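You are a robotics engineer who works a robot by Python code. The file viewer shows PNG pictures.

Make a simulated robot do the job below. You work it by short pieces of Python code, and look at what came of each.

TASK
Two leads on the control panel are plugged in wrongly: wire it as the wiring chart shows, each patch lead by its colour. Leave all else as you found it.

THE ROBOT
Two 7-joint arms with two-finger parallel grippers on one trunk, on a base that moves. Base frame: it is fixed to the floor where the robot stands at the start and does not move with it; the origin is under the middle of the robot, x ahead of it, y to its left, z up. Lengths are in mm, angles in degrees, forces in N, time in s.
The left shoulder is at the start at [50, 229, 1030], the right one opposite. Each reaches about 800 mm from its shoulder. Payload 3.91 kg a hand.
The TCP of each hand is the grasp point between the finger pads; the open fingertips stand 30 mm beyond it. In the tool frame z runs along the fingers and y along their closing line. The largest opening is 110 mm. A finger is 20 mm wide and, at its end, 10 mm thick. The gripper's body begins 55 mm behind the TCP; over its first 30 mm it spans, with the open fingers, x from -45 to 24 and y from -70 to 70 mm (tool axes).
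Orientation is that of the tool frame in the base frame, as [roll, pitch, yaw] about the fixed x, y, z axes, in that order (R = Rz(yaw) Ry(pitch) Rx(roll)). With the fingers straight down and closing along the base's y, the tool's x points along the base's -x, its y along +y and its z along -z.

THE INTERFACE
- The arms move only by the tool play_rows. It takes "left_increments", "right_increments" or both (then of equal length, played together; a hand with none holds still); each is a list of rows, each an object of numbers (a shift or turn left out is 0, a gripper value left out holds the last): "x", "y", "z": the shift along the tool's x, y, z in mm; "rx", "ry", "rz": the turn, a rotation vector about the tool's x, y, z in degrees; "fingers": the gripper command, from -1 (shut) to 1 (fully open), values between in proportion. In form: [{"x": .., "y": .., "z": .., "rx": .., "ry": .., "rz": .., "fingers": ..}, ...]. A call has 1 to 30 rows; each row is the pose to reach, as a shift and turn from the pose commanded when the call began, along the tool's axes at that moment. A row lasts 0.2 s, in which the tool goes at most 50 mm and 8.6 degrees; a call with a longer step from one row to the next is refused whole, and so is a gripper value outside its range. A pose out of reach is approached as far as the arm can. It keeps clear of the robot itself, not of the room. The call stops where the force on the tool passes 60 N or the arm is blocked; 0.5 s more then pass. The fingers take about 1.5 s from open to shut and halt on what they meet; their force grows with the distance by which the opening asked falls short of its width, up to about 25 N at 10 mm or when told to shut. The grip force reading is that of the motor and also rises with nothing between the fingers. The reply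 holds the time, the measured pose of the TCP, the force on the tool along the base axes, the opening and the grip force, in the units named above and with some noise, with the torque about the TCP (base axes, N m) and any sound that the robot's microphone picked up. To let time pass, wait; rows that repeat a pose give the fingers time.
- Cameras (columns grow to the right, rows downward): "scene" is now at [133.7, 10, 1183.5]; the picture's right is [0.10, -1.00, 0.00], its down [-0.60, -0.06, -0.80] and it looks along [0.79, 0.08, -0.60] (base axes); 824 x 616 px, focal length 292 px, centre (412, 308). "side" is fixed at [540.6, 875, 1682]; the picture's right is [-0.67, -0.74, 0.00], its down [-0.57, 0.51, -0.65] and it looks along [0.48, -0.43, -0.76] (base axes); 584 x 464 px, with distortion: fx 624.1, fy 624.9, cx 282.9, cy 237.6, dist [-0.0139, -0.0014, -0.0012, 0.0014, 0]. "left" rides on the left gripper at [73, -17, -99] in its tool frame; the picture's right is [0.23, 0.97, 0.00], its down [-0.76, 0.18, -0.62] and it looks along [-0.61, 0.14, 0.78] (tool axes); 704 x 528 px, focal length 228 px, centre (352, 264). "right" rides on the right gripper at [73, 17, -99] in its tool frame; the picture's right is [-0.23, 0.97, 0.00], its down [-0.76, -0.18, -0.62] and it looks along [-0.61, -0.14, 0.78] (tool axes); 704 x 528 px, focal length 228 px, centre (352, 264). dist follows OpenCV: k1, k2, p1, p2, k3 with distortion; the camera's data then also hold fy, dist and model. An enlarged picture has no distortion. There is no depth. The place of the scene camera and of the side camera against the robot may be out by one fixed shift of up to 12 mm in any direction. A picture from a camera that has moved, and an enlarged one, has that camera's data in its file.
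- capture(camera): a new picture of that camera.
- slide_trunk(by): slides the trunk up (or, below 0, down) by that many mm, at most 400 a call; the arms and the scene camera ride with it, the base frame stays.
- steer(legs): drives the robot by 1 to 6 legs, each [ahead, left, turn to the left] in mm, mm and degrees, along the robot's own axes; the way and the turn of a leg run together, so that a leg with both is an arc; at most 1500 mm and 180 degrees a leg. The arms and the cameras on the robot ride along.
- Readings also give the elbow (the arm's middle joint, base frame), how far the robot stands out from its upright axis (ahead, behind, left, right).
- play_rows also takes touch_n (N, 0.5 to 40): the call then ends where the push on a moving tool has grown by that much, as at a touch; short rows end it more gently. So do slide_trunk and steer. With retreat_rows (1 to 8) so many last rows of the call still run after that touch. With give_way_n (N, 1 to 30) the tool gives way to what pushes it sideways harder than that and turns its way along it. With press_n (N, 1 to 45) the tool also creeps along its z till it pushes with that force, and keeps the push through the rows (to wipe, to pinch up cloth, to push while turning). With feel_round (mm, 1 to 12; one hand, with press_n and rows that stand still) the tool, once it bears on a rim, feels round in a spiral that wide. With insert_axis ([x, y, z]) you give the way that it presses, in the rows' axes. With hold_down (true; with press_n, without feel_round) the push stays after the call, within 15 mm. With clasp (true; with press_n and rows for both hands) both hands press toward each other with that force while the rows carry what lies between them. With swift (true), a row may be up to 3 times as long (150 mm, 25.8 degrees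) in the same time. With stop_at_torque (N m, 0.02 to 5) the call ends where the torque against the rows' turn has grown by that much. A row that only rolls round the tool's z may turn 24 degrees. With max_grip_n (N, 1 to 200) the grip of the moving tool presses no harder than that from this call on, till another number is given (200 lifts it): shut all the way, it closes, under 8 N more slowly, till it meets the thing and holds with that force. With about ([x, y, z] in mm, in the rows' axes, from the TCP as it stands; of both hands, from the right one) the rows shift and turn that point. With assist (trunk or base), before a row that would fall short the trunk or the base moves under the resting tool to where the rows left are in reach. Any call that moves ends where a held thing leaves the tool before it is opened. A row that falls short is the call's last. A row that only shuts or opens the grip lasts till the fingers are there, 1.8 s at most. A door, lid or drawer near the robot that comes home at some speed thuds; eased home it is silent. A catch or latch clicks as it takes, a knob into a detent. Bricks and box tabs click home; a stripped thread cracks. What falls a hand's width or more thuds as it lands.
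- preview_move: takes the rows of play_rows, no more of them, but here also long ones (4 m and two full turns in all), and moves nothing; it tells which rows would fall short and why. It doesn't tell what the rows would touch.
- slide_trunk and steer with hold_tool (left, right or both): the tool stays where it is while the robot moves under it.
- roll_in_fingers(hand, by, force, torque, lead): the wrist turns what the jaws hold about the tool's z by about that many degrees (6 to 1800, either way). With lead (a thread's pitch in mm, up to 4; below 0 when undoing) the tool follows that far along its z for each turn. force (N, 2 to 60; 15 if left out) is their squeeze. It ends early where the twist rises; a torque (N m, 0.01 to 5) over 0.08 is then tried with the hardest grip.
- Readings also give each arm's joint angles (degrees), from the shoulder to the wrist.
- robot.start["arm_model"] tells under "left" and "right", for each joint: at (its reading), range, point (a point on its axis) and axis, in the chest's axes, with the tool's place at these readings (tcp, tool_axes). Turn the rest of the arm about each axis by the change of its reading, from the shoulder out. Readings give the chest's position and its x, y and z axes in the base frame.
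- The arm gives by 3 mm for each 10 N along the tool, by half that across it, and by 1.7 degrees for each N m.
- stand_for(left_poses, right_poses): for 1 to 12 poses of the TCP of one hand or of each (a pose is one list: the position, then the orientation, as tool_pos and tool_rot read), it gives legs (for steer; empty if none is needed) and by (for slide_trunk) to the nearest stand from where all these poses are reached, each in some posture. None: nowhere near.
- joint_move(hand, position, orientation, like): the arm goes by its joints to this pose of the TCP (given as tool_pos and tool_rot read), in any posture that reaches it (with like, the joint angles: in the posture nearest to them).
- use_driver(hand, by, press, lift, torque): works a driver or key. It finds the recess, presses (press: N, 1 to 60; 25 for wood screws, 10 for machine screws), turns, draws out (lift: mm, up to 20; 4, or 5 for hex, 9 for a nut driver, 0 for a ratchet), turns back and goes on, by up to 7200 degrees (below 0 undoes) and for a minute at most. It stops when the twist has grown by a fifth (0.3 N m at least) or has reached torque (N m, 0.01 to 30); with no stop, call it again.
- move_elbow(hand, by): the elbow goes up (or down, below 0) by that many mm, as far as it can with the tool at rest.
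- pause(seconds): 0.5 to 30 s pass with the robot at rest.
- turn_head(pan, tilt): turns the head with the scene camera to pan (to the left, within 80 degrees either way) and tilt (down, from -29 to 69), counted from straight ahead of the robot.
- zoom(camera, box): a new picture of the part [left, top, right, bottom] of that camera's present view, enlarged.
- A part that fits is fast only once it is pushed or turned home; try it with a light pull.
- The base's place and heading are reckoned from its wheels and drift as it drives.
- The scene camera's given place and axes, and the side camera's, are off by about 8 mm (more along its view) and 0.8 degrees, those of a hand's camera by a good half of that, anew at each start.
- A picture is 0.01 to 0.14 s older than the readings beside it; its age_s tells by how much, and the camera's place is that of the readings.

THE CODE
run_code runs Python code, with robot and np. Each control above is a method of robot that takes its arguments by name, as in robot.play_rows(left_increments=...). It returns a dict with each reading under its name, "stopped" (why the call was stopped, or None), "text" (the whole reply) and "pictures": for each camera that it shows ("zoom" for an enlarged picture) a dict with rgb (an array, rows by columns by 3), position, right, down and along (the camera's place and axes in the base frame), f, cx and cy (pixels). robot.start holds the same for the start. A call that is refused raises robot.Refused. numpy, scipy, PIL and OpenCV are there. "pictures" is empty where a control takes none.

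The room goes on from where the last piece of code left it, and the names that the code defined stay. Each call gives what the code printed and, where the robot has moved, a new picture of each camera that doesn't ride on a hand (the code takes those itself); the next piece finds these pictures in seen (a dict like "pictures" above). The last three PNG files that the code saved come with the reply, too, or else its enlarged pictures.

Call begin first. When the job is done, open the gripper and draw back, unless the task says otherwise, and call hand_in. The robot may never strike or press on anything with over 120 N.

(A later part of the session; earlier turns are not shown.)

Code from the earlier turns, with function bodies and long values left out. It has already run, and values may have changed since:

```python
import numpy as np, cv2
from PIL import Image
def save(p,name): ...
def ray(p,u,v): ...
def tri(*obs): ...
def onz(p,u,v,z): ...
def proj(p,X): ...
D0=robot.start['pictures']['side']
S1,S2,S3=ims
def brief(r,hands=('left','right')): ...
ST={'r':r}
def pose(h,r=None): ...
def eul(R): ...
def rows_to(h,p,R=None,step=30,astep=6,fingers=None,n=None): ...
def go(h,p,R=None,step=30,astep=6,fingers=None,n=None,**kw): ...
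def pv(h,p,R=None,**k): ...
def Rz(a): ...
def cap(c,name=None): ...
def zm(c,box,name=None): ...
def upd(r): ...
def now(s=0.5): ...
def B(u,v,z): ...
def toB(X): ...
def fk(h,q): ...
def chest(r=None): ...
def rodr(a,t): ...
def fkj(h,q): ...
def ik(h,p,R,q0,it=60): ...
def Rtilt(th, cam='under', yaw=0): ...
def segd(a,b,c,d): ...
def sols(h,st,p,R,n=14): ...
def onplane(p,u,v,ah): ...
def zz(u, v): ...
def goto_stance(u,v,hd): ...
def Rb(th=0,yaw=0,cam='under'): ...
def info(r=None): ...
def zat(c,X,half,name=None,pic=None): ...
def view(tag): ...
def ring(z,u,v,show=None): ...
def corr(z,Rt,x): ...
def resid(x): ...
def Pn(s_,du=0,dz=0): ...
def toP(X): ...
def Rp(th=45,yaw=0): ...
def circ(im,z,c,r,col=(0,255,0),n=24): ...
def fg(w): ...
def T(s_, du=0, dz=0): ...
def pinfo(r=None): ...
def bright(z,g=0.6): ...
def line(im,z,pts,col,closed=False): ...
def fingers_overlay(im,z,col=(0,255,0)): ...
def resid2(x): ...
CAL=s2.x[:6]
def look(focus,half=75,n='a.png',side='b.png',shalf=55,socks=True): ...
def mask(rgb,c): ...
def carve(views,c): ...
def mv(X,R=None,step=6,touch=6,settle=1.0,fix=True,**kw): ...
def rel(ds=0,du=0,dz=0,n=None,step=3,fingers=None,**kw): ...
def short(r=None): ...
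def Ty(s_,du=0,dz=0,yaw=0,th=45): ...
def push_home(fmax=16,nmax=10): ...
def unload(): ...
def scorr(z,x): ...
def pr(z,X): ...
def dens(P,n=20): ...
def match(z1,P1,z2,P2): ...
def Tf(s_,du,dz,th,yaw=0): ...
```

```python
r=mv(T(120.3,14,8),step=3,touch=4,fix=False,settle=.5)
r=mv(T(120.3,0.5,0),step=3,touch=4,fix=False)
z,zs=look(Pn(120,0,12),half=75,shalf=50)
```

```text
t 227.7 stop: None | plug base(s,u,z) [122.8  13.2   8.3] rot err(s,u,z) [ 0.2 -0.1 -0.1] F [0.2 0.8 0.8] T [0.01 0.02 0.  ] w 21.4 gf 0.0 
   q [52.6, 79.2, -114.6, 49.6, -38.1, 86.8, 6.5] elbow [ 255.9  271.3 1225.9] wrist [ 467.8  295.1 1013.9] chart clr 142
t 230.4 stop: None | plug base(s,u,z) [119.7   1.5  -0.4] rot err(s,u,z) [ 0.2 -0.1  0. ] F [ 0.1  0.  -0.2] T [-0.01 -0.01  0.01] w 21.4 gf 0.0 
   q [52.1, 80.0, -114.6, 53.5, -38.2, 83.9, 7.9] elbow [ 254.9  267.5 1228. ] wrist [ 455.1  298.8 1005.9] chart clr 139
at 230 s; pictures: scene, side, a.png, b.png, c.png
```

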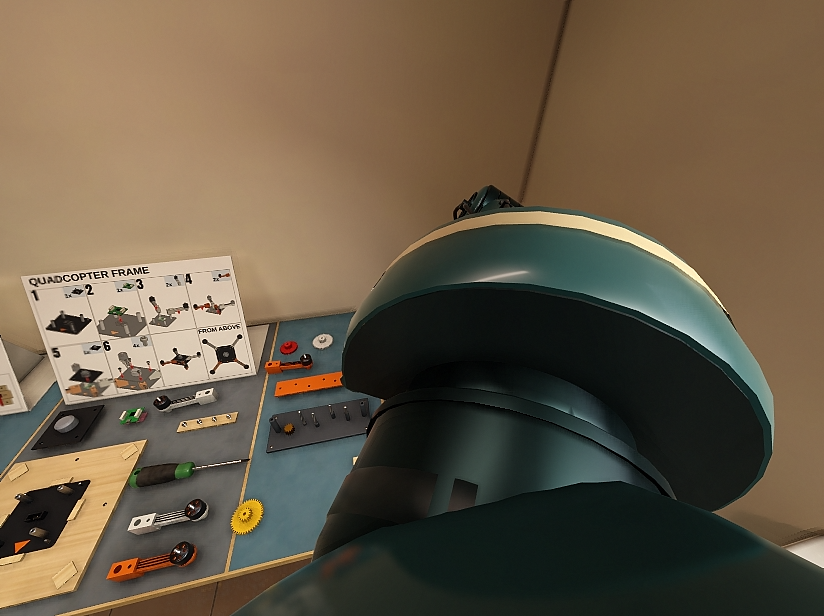

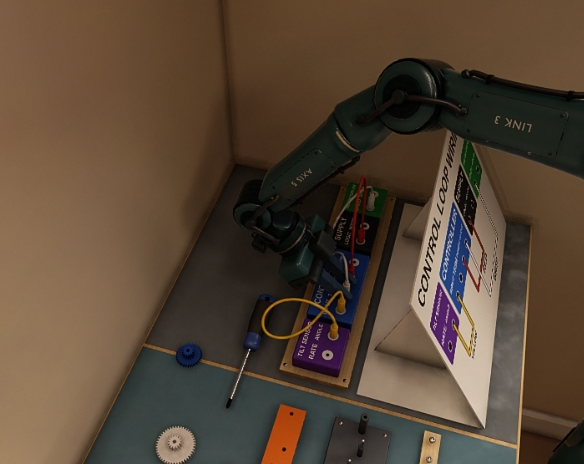

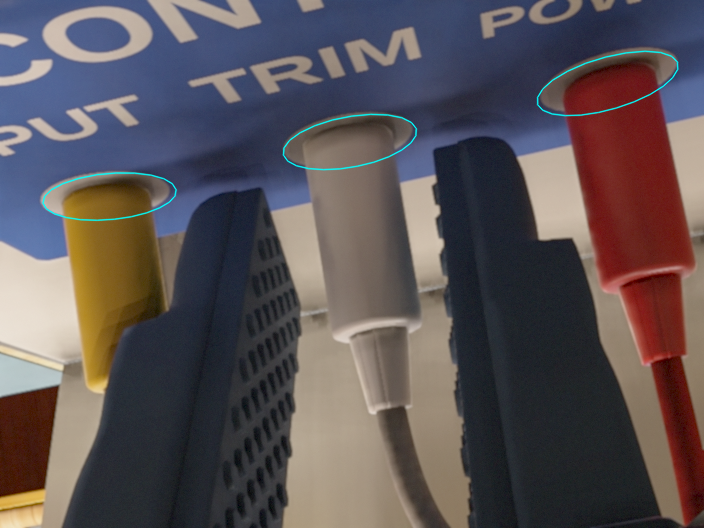

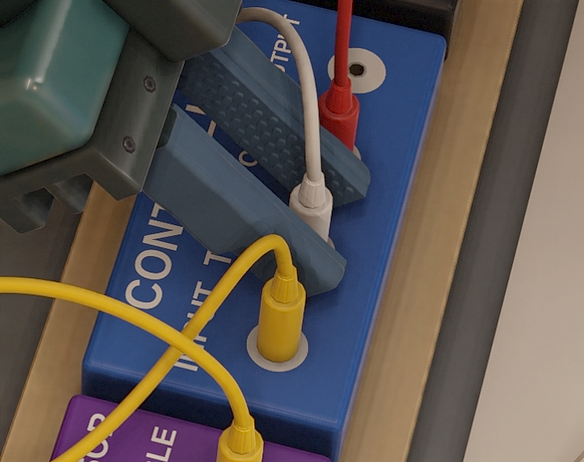

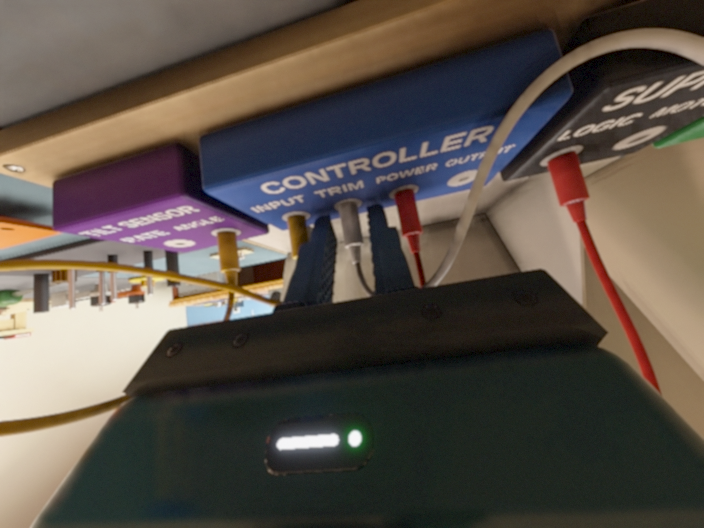

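```python
r=rel(ds=0.5,du=-0.7,dz=0.3); now(0.5)
r=upd(robot.play_rows(right_increments=[{'fingers':-1}])); r=now(1); pinfo()
for i in range(5):
    r=rel(dz=4,step=1.5,touch_n=25); short()
    if r['stopped']: break
now(0.5)
r=mv(T(120,28,32),step=4,touch=4,fix=False,settle=.5)
r=mv(T(186,28,40),step=4,touch=4,fix=False,settle=.5)
z,zs=look(Pn(188,10,30),half=130,shalf=70)
```

```text
t 232.9 stop: None | plug base(s,u,z) [ 1.205e+02  6.000e-01 -1.000e-01] rot err(s,u,z) [ 0.2 -0.1  0. ] F [-0.9 -0.3  0.6] T [0.   0.06 0.  ] w 10.7 gf 25.1 
   q [52.0, 80.1, -114.6, 53.6, -38.2, 83.9, 7.8] elbow [ 254.7  267.  1228.3] wrist [ 454.7  297.9 1005.8] chart clr 139
233.8 None [121.2   0.9   1.1] F [-0.3  3.1 -9.1] w 10.7 []
234.8 None [120.9   2.1   7.4] F [-1.   3.  -2.6] w 10.7 []
235.7 None [121.2   1.2  12. ] F [ 0.6 -0.6 -0.1] w 10.7 [('heard', 'pop')]
236.7 None [121.7   1.6  15.1] F [ 0.2  0.3 -0.1] w 10.7 []
237.5 None [121.8   0.7  19.8] F [-0.5  0.8  0.2] w 10.7 []
t 240.6 stop: None | plug base(s,u,z) [118.4  28.6  31.9] rot err(s,u,z) [-0.   0.  -0.1] F [-0.5  0.9  0.4] T [-0.01  0.01  0.03] w 10.7 gf 25.2 
   q [55.4, 80.4, -111.9, 48.4, -41.6, 91.5, 7.8] elbow [ 256.9  267.7 1233. ] wrist [ 483.9  298.7 1038.3] chart clr 153
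t 245.2 stop: None | plug base(s,u,z) [186.2  27.1  40.4] rot err(s,u,z) [-0.   0.  -0.1] F [-0.7  0.4  0.4] T [ 0.01  0.02 -0.01] w 10.7 gf 24.8 
   q [48.7, 82.9, -113.3, 42.8, -37.6, 92.8, -2.4] elbow [ 250.9  252.5 1235.6] wrist [ 483.8  231.2 1046.6] chart clr 153
at 245 s; pictures: scene, side, a.png, b.png, c.png
```

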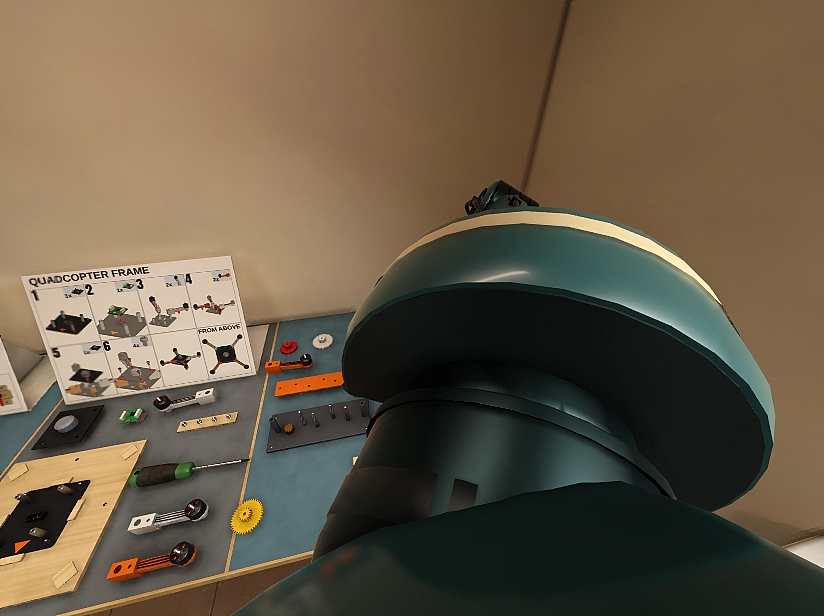

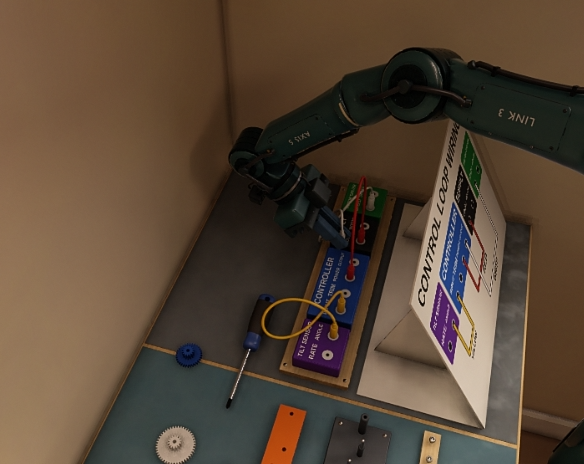

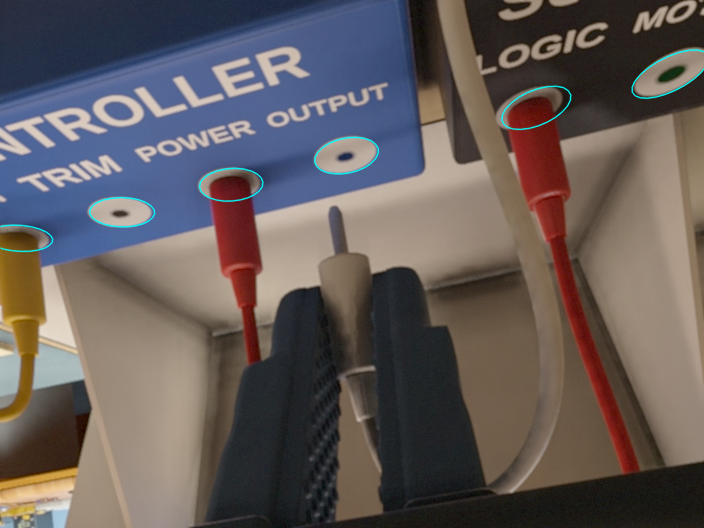

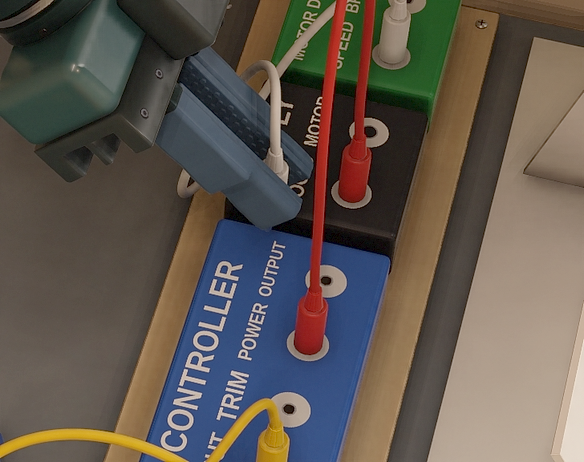

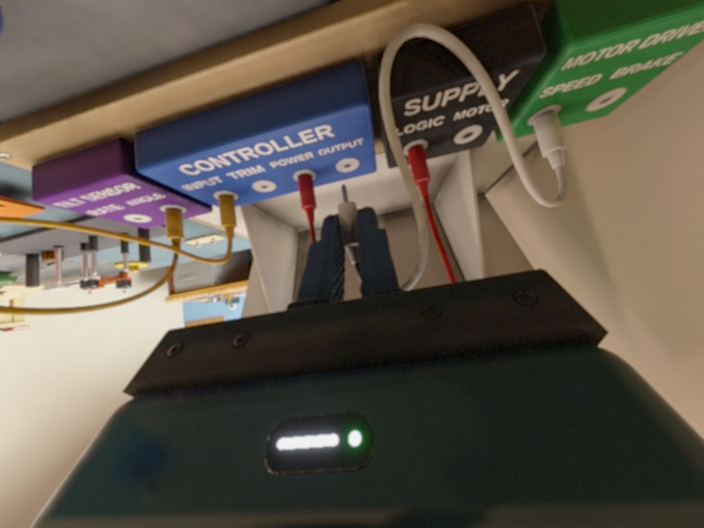

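```python
r=mv(T(188,1,30),step=3,touch=4,fix=False,settle=.5)
r=mv(T(188,1,18.5),step=3,touch=4,fix=False)
z,zs=look(Pn(188,0,12),half=75,shalf=50)
```

```text
t 248.3 stop: None | plug base(s,u,z) [187.5   0.6  30.7] rot err(s,u,z) [0.1 0.  0.2] F [-0.6  0.3 -0.2] T [-0.01 -0.01 -0.03] w 10.7 gf 25.0 
   q [48.0, 86.7, -113.3, 52.7, -38.8, 86.9, 0.2] elbow [ 245.5  237.5 1248.8] wrist [ 457.5  230.  1035.6] chart clr 151
t 250.8 stop: None | plug base(s,u,z) [188.    1.5  18.2] rot err(s,u,z) [-0.  0. -0.] F [ 0.4  0.2 -0.3] T [-0.01 -0.    0.02] w 10.7 gf 24.8 
   q [45.6, 84.1, -114.2, 49.4, -35.5, 86.3, -1.6] elbow [ 248.2  245.7 1238. ] wrist [ 458.3  227.9 1023.7] chart clr 144
at 251 s; pictures: scene, side, a.png, b.png, c.png
```

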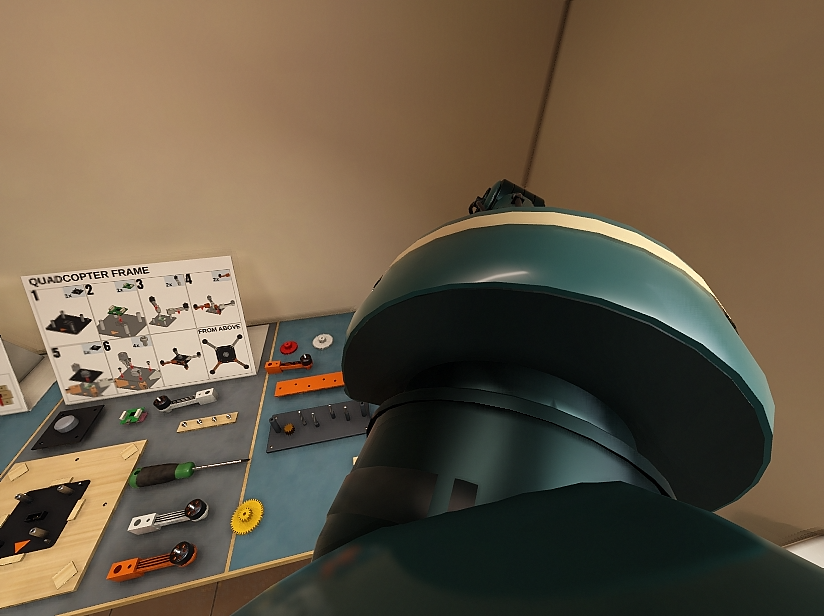

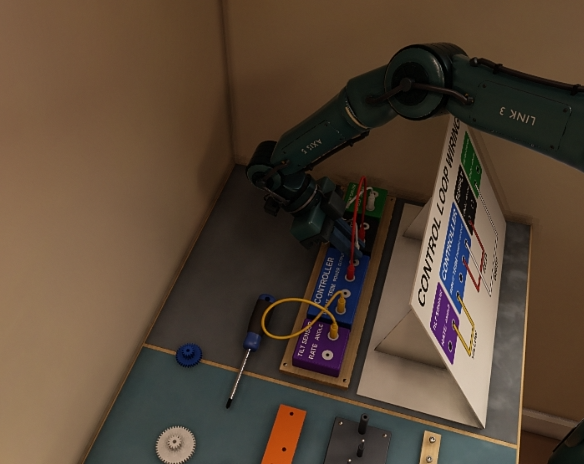

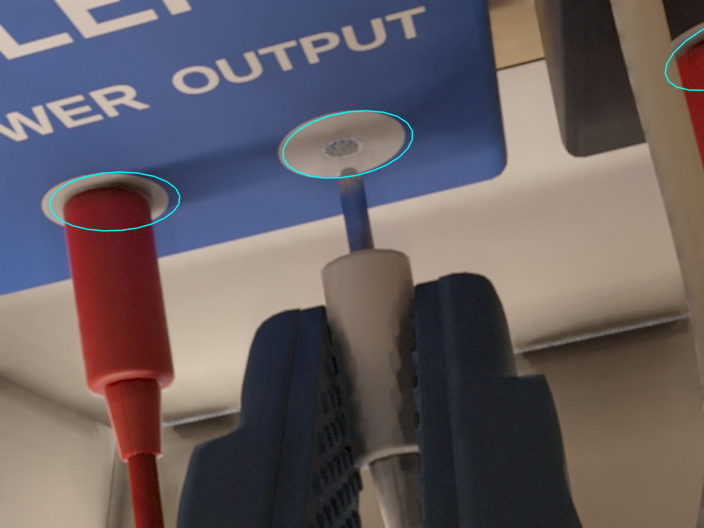

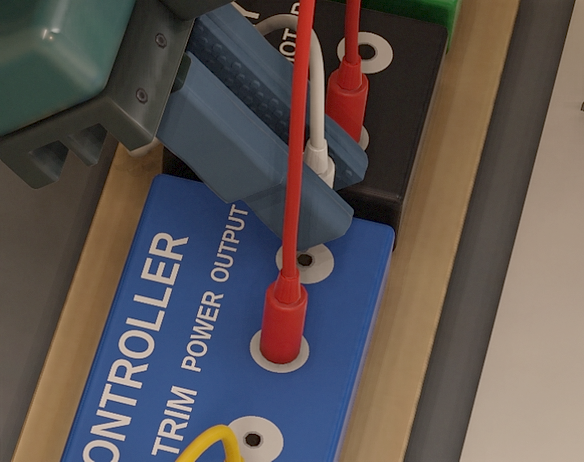

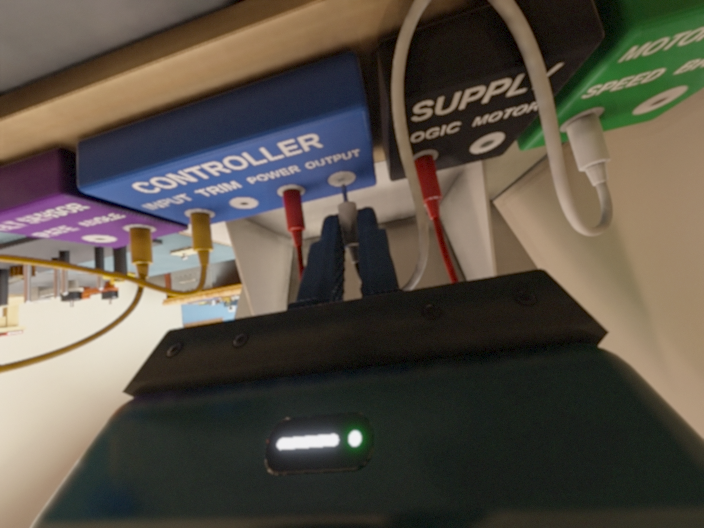

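```python
r=rel(ds=-0.5,du=-0.7); r=now(0.5); short()
ok=True
for i in range(3):
    r=rel(dz=-3,step=1,touch_n=4); short()
    if r['stopped']: ok=False; break
now(.5)
if ok and ST['r']['right_wrist_force'][2]<5: push_home(16,14)
z,zs=look(Pn(188,0,12),half=75,shalf=50)
```

```text
251.7 None [187.8   1.8  18.1] F [-0.   0.5 -0.6] w 10.7 []
252.7 None [187.6   1.4  15.3] F [ 0.7  0.2 -0.5] w 10.7 []
254.1 None [188.8   1.3  11.8] F [1.5 0.2 0.4] w 10.7 []
255.0 None [188.    1.2  10.5] F [ 2.4 -0.8  2.5] w 10.7 []
256.4 None [188.8   0.9   7.6] F [ 2.5 -0.7  2.9] w 10.7 []
257.5 None [188.4   0.7   6.7] F [ 3.1 -1.4  4.5] w 10.7 []
258.8 None [187.7   1.4   6. ] F [2.9 0.8 4.9] w 10.7 []
259.9 None [188.6   0.3   6.3] F [ 3.4 -0.7  7.4] w 10.7 []
261.0 None [188.8   1.1   5.3] F [ 1.6  0.4 10. ] w 10.7 []
262.4 None [187.7   0.3   3.1] F [ 2.8 -1.8  8.2] w 10.7 []
263.8 None [187.5   0.    1. ] F [ 3.3 -0.9  9.1] w 10.7 [('heard', 'snap')]
265.1 None [189.    1.1   0.5] F [ 2.6 -1.4 10.3] w 10.7 []
266.3 None [189.    1.1   0.6] F [ 2.9 -2.5 15.9] w 10.7 []
266.8 None [189.    1.1   0.6] F [ 3.7 -2.  16.1] w 10.7 []
at 267 s; pictures: scene, side, a.png, b.png, c.png
```

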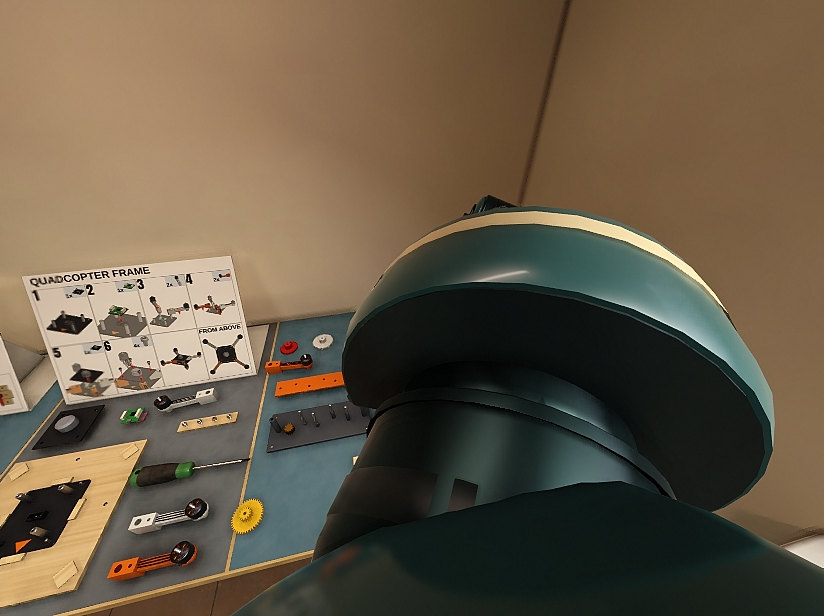

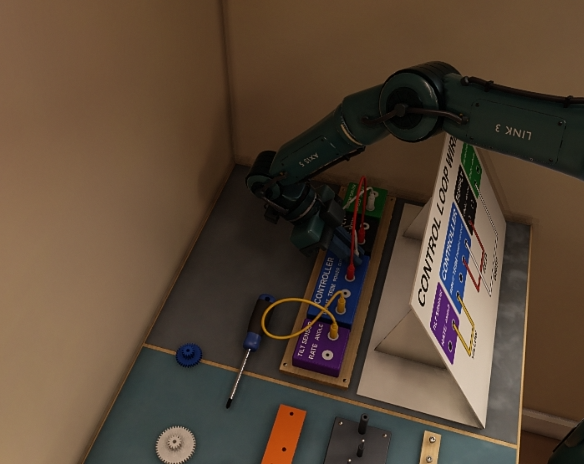

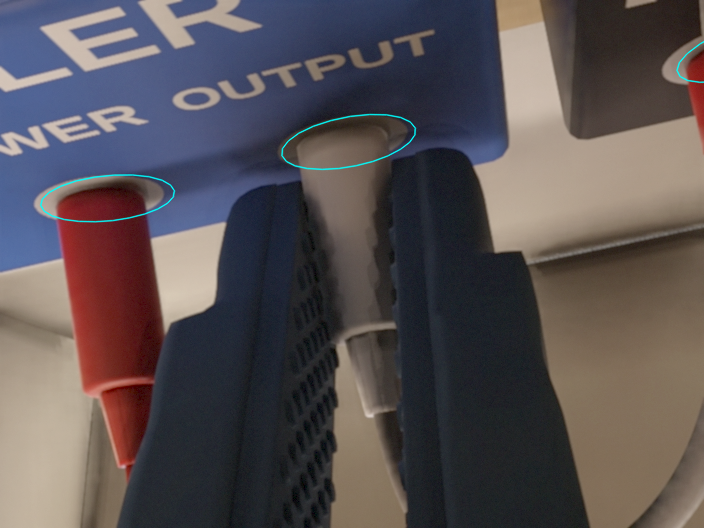

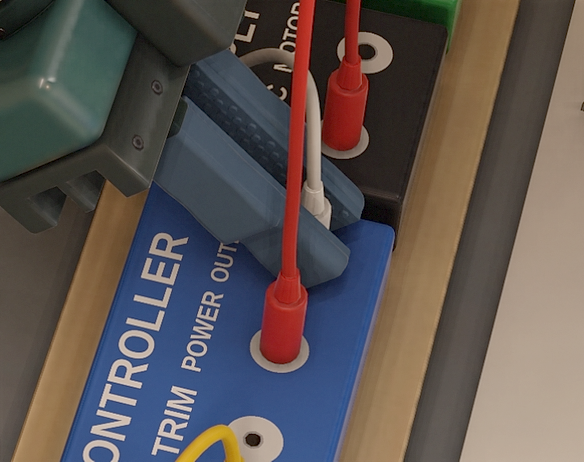

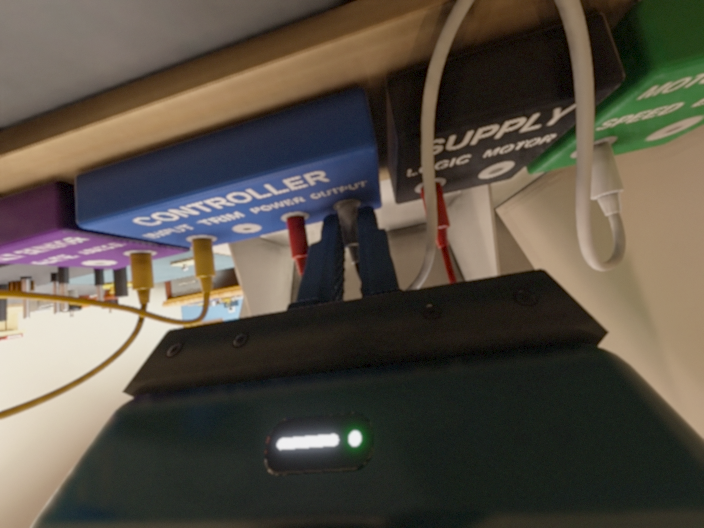

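```python
unload()
r=upd(robot.play_rows(right_increments=[{'fingers':fg(21)}])); r=now(0.5); short()
r=rel(du=36,dz=20,step=3,touch_n=4); short()
r=rel(ds=-22,du=2,dz=8,step=3,touch_n=4); short()
r=rel(du=-8,dz=100,step=5,touch_n=4); r=now(1); pinfo()
z,zs=look(Pn(188,10,30),half=200,shalf=100,socks=False)
```

```text
268.1 None [188.9   1.    0.5] F [ 4.5 -0.5  5.4] w 10.7 []
269.2 None [188.9   0.9   0.6] F [ 4.4 -0.9  0.3] w 10.7 []
271.0 None [187.5   1.   -0.3] F [ 0.3 -0.6  0.5] w 21.6 []
274.2 None [188.8  36.2  21. ] F [-0.1  0.6  0. ] w 21.6 []
276.3 None [165.8  38.6  28.6] F [-0.   0.1 -0.4] w 21.6 []
t 281.9 stop: None | plug base(s,u,z) [166.4  31.4 129.5] rot err(s,u,z) [-0.   0.1  0.1] F [-0.5  0.4  0.1] T [-0.01  0.01  0.01] w 21.6 gf 0.1 
   q [60.7, 96.0, -100.6, 58.4, -54.5, 103.0, 11.2] elbow [ 229.   207.5 1281.2] wrist [ 487.3  251.7 1133.6] chart clr 189
at 282 s; pictures: scene, side, a.png, b.png, c.png
```

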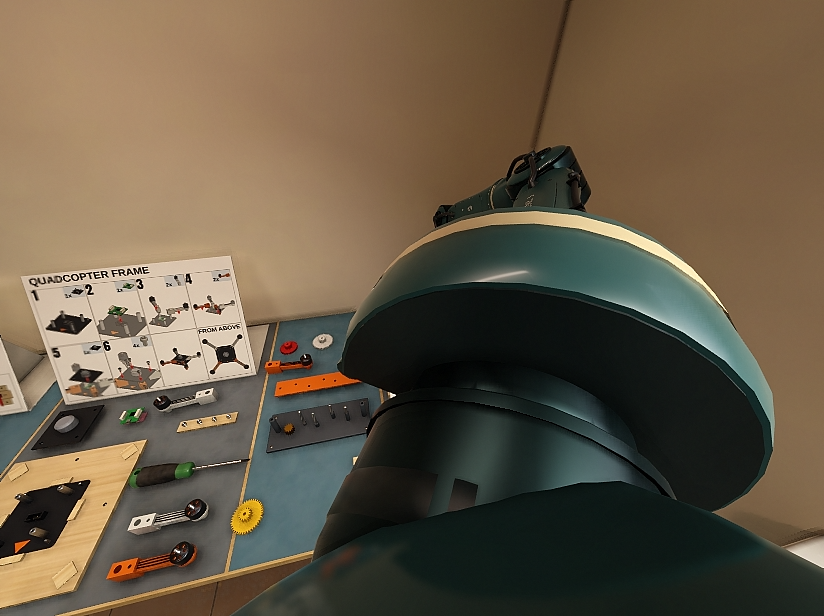

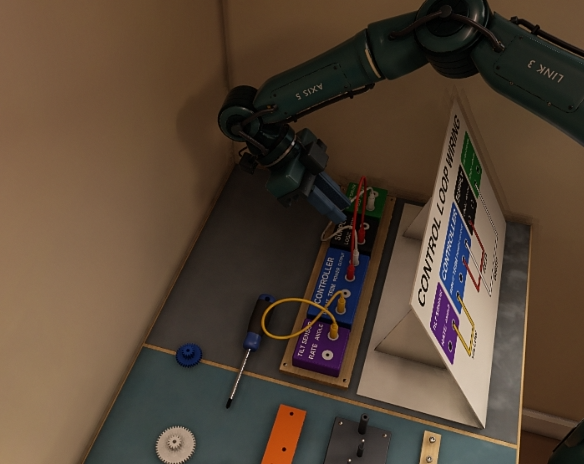

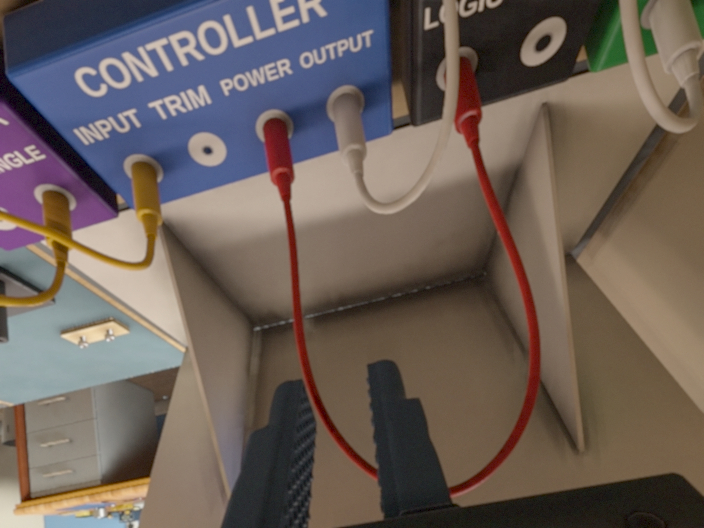

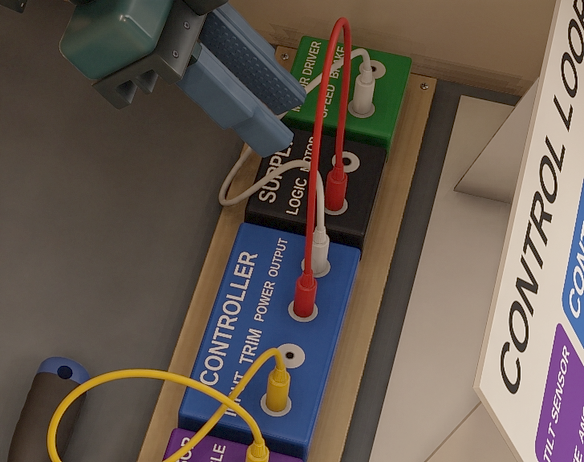

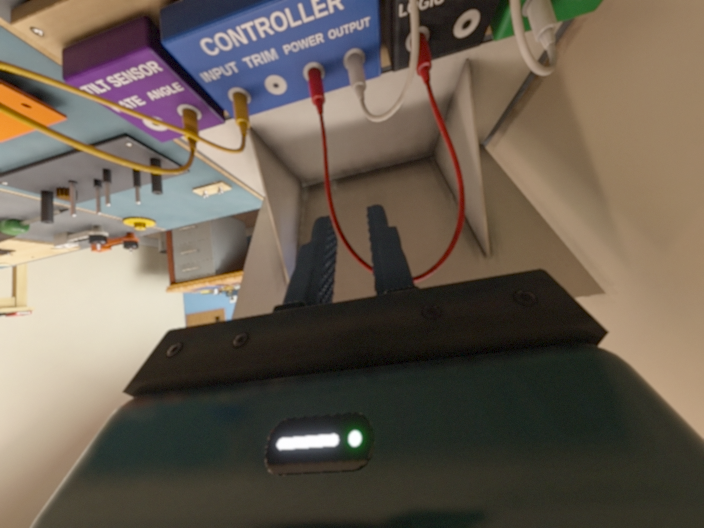

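```python
X,R=Ty(175,55,165,0,30); print(pv('right',X,R))
r=mv(X,R,step=6,touch=4,fix=False,settle=2)
p,R=pose('right'); A=cap('right'); o=[]
for n in ['angle','input','power','output','logic','speed']:
    z=corr(zat('right',Pn(n,0,14),32,None,A),R,CAL); im=bright(z,0.55)
    circ(im,z,Pn(n),9,(0,255,255)); circ(im,z,Pn(n,0,25),6); cv2.putText(im,n,(10,40),0,1.3,(255,255,255),2)
    o.append(cv2.resize(im,(469,352)))
Image.fromarray(np.vstack([np.hstack(o[:3]),np.hstack(o[3:])])).save('a.png')
z=zat('right',Pn(180,20,20),190,None,A); Image.fromarray(bright(z)).save('b.png')
```

```text
every row is in reach
t 286.2 stop: None | plug base(s,u,z) [173.4  55.5 163.2] rot err(s,u,z) [14.9 -0.2  0.1] F [1.2 0.8 0.4] T [-0.01 -0.01 -0.03] w 21.6 gf 0.0 
   q [63.4, 106.6, -90.9, 70.5, -63.9, 96.8, 17.3] elbow [ 197.2  169.3 1308.9] wrist [ 467.8  244.8 1201.8] chart clr 213
at 286 s; pictures: scene, side, a.png, b.png
```

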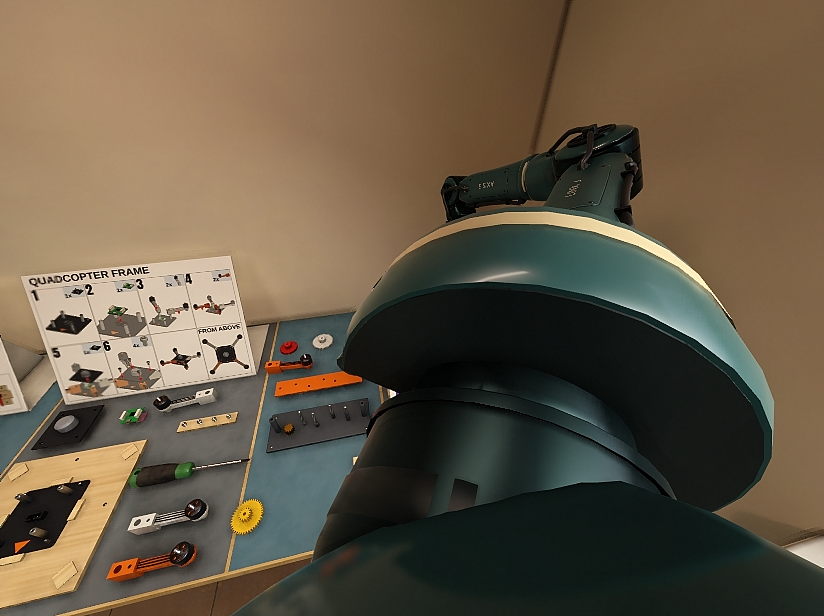

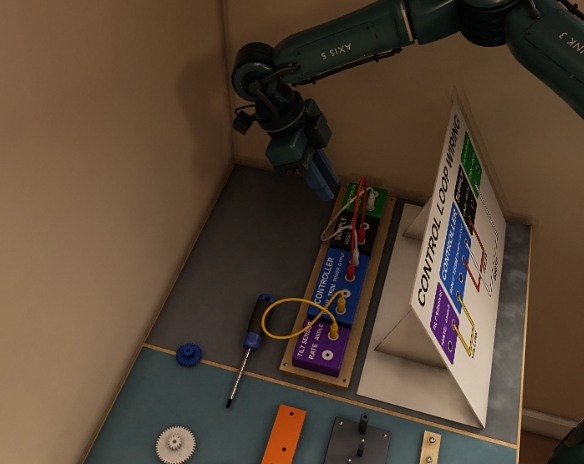

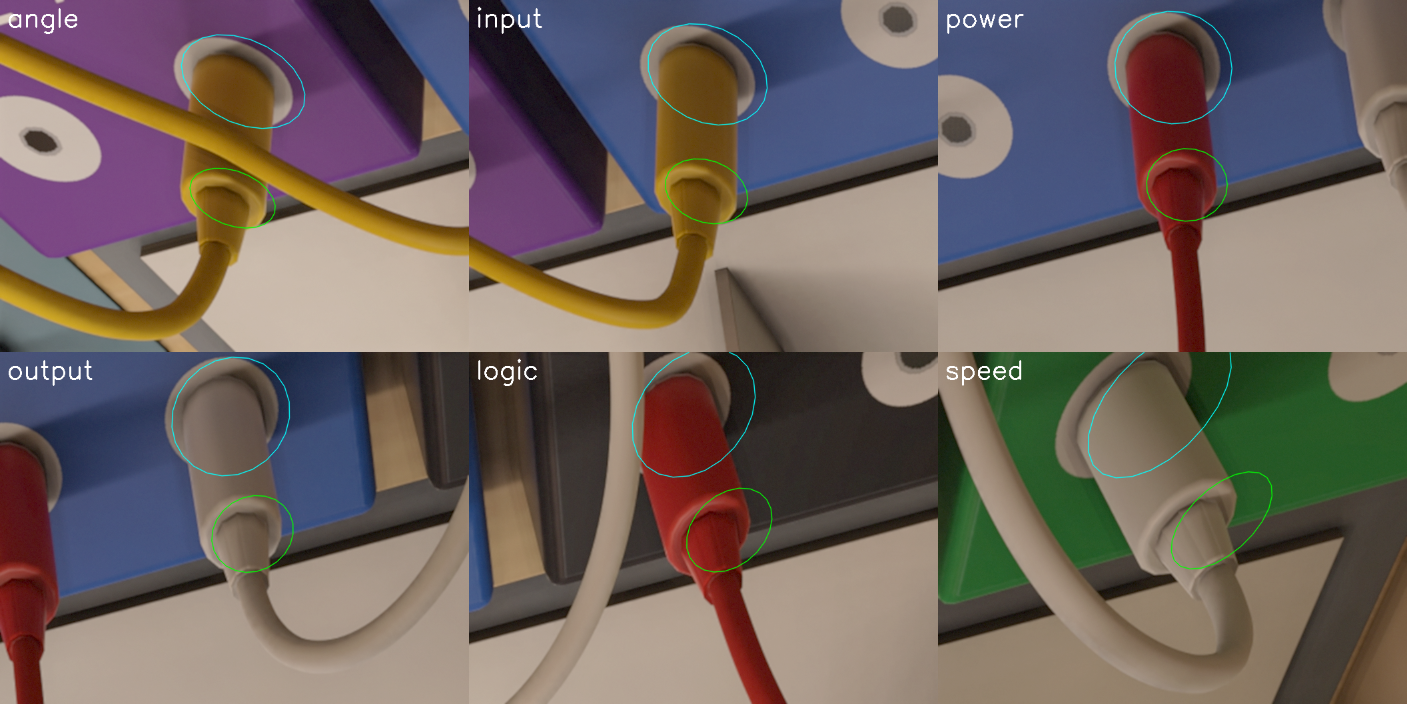

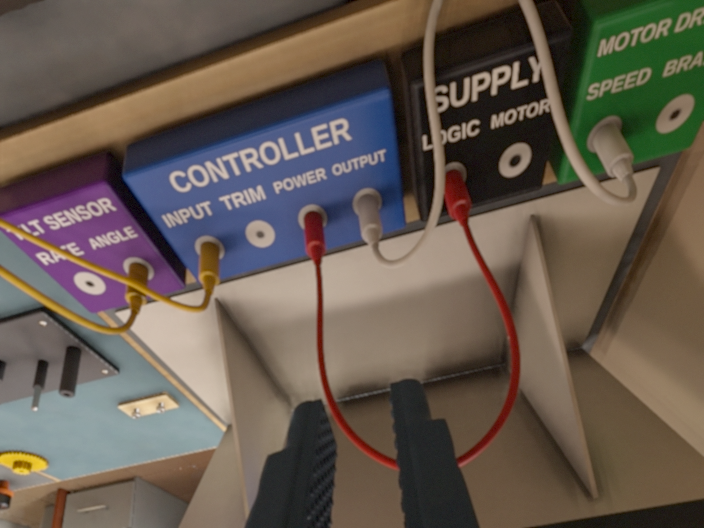

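```python
r=go('right',B(385,380,1150),Rb(10,0),step=15,astep=4); info()
r=go('right',B(220,660,1220),Rb(0,130),fingers=1); info()
print(pv('right',B(-45,818,1258),Rb(0,239)))
r=go('right',B(-45,818,1258),Rb(0,239)); info()
r=now(3)
D1=cap('side')
Image.fromarray(np.hstack([bright(D0,.7),bright(D1,.7)])).save('a.png')
Image.fromarray(bright(zm('side',[250,165,450,390]),.7)).save('b.png')
Image.fromarray(cv2.resize(S1['rgb'][150:340,490:775],None,fx=3,fy=3,interpolation=cv2.INTER_CUBIC)).save('c.png')
```

```text
t 288.9 stop: None | tcp [ 385.9  378.2 1153.1] z [-0.172  0.    -0.985] y [-0.002 -1.    -0.   ] 
  F [-1.2  0.4  0.1] T [ 0.02  0.03 -0.02] w 21.6 gf 0.1 
  q [68.4, 105.6, -64.1, 92.3, -76.6, 101.4, 48.3] elbow [ 201.8  173.1 1311. ] wrist [ 419.4  378.8 1338.1] chart clr 198 chestz 1278.6
t 293.8 stop: None | tcp [ 219.3  660.8 1217.8] z [ 0.001  0.001 -1.   ] y [0.766 0.643 0.002] 
  F [-0.5 -0.6  0.6] T [0.04 0.01 0.01] w 110.0 gf 0.0 
  q [93.8, 60.8, -70.8, 106.7, -81.4, 111.0, -23.1] elbow [ 280.2  387.2 1298.4] wrist [ 218.5  660.1 1408.6] chart clr 216 chestz 1280.6
every row is in reach
t 298.1 stop: None | tcp [ -45.7  816.9 1260.9] z [-0.002 -0.003 -1.   ] y [-0.856  0.517 -0.   ] 
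  F [-0.1 -0.3  0.4] T [-0.   -0.02  0.  ] w 110.0 gf 0.1 
  q [108.9, 11.5, -82.0, 86.8, -71.6, 102.3, -101.3] elbow [ 156.8  607.7 1380.7] wrist [ -45.6  818.7 1450.8] chart clr 291 chestz 1278.4
at 301 s; pictures: scene, side, a.png, b.png, c.png
```

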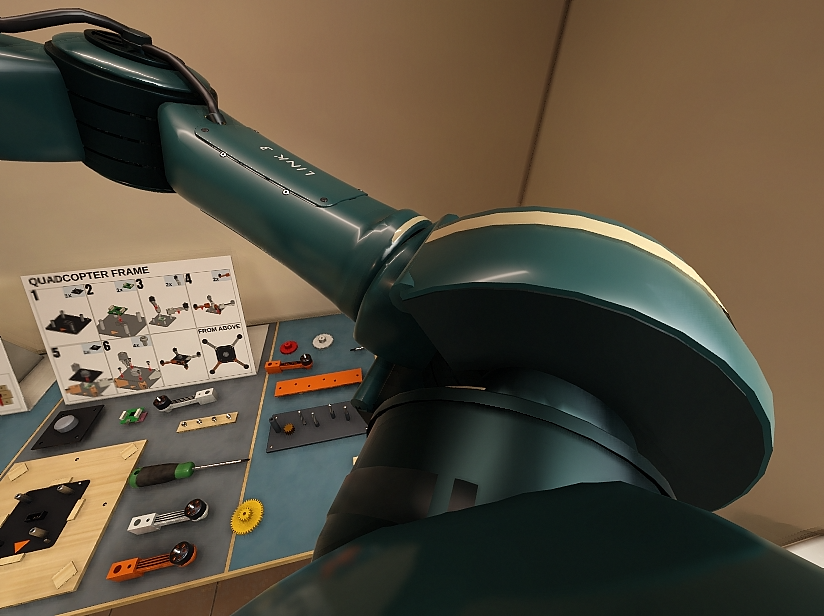

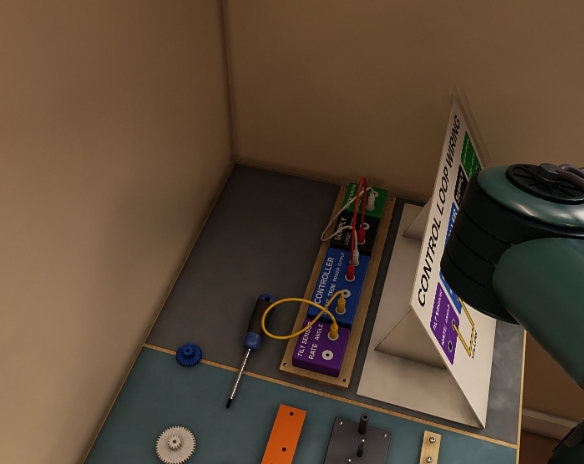

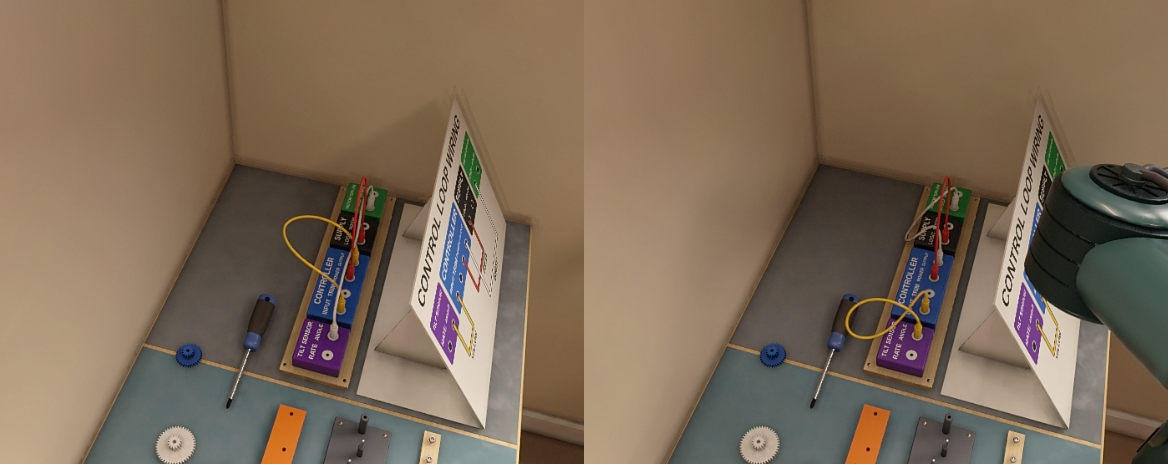

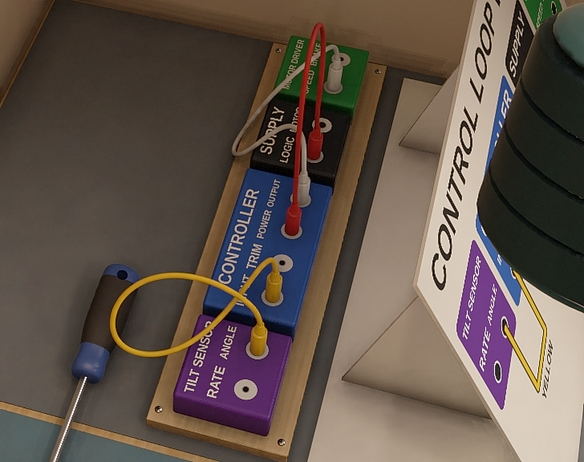

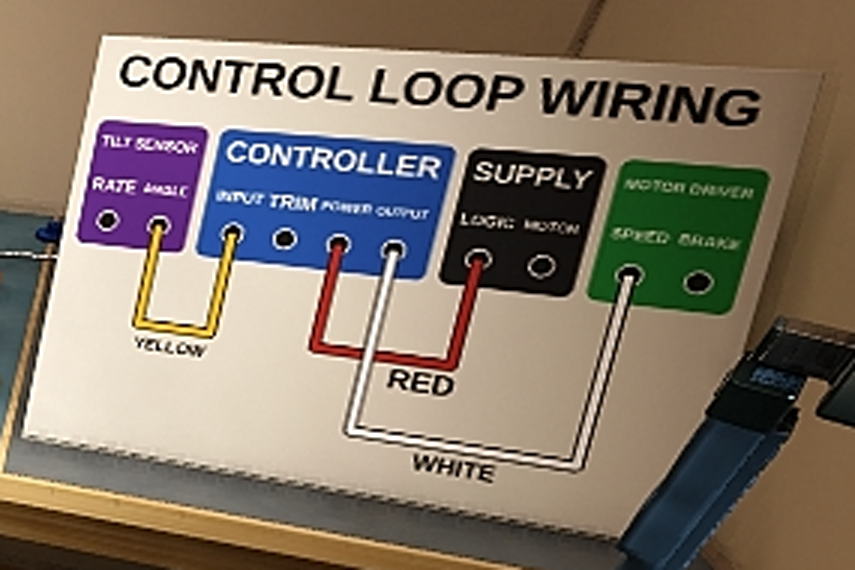

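Request:
hand_in()

```text
Handed in.
```

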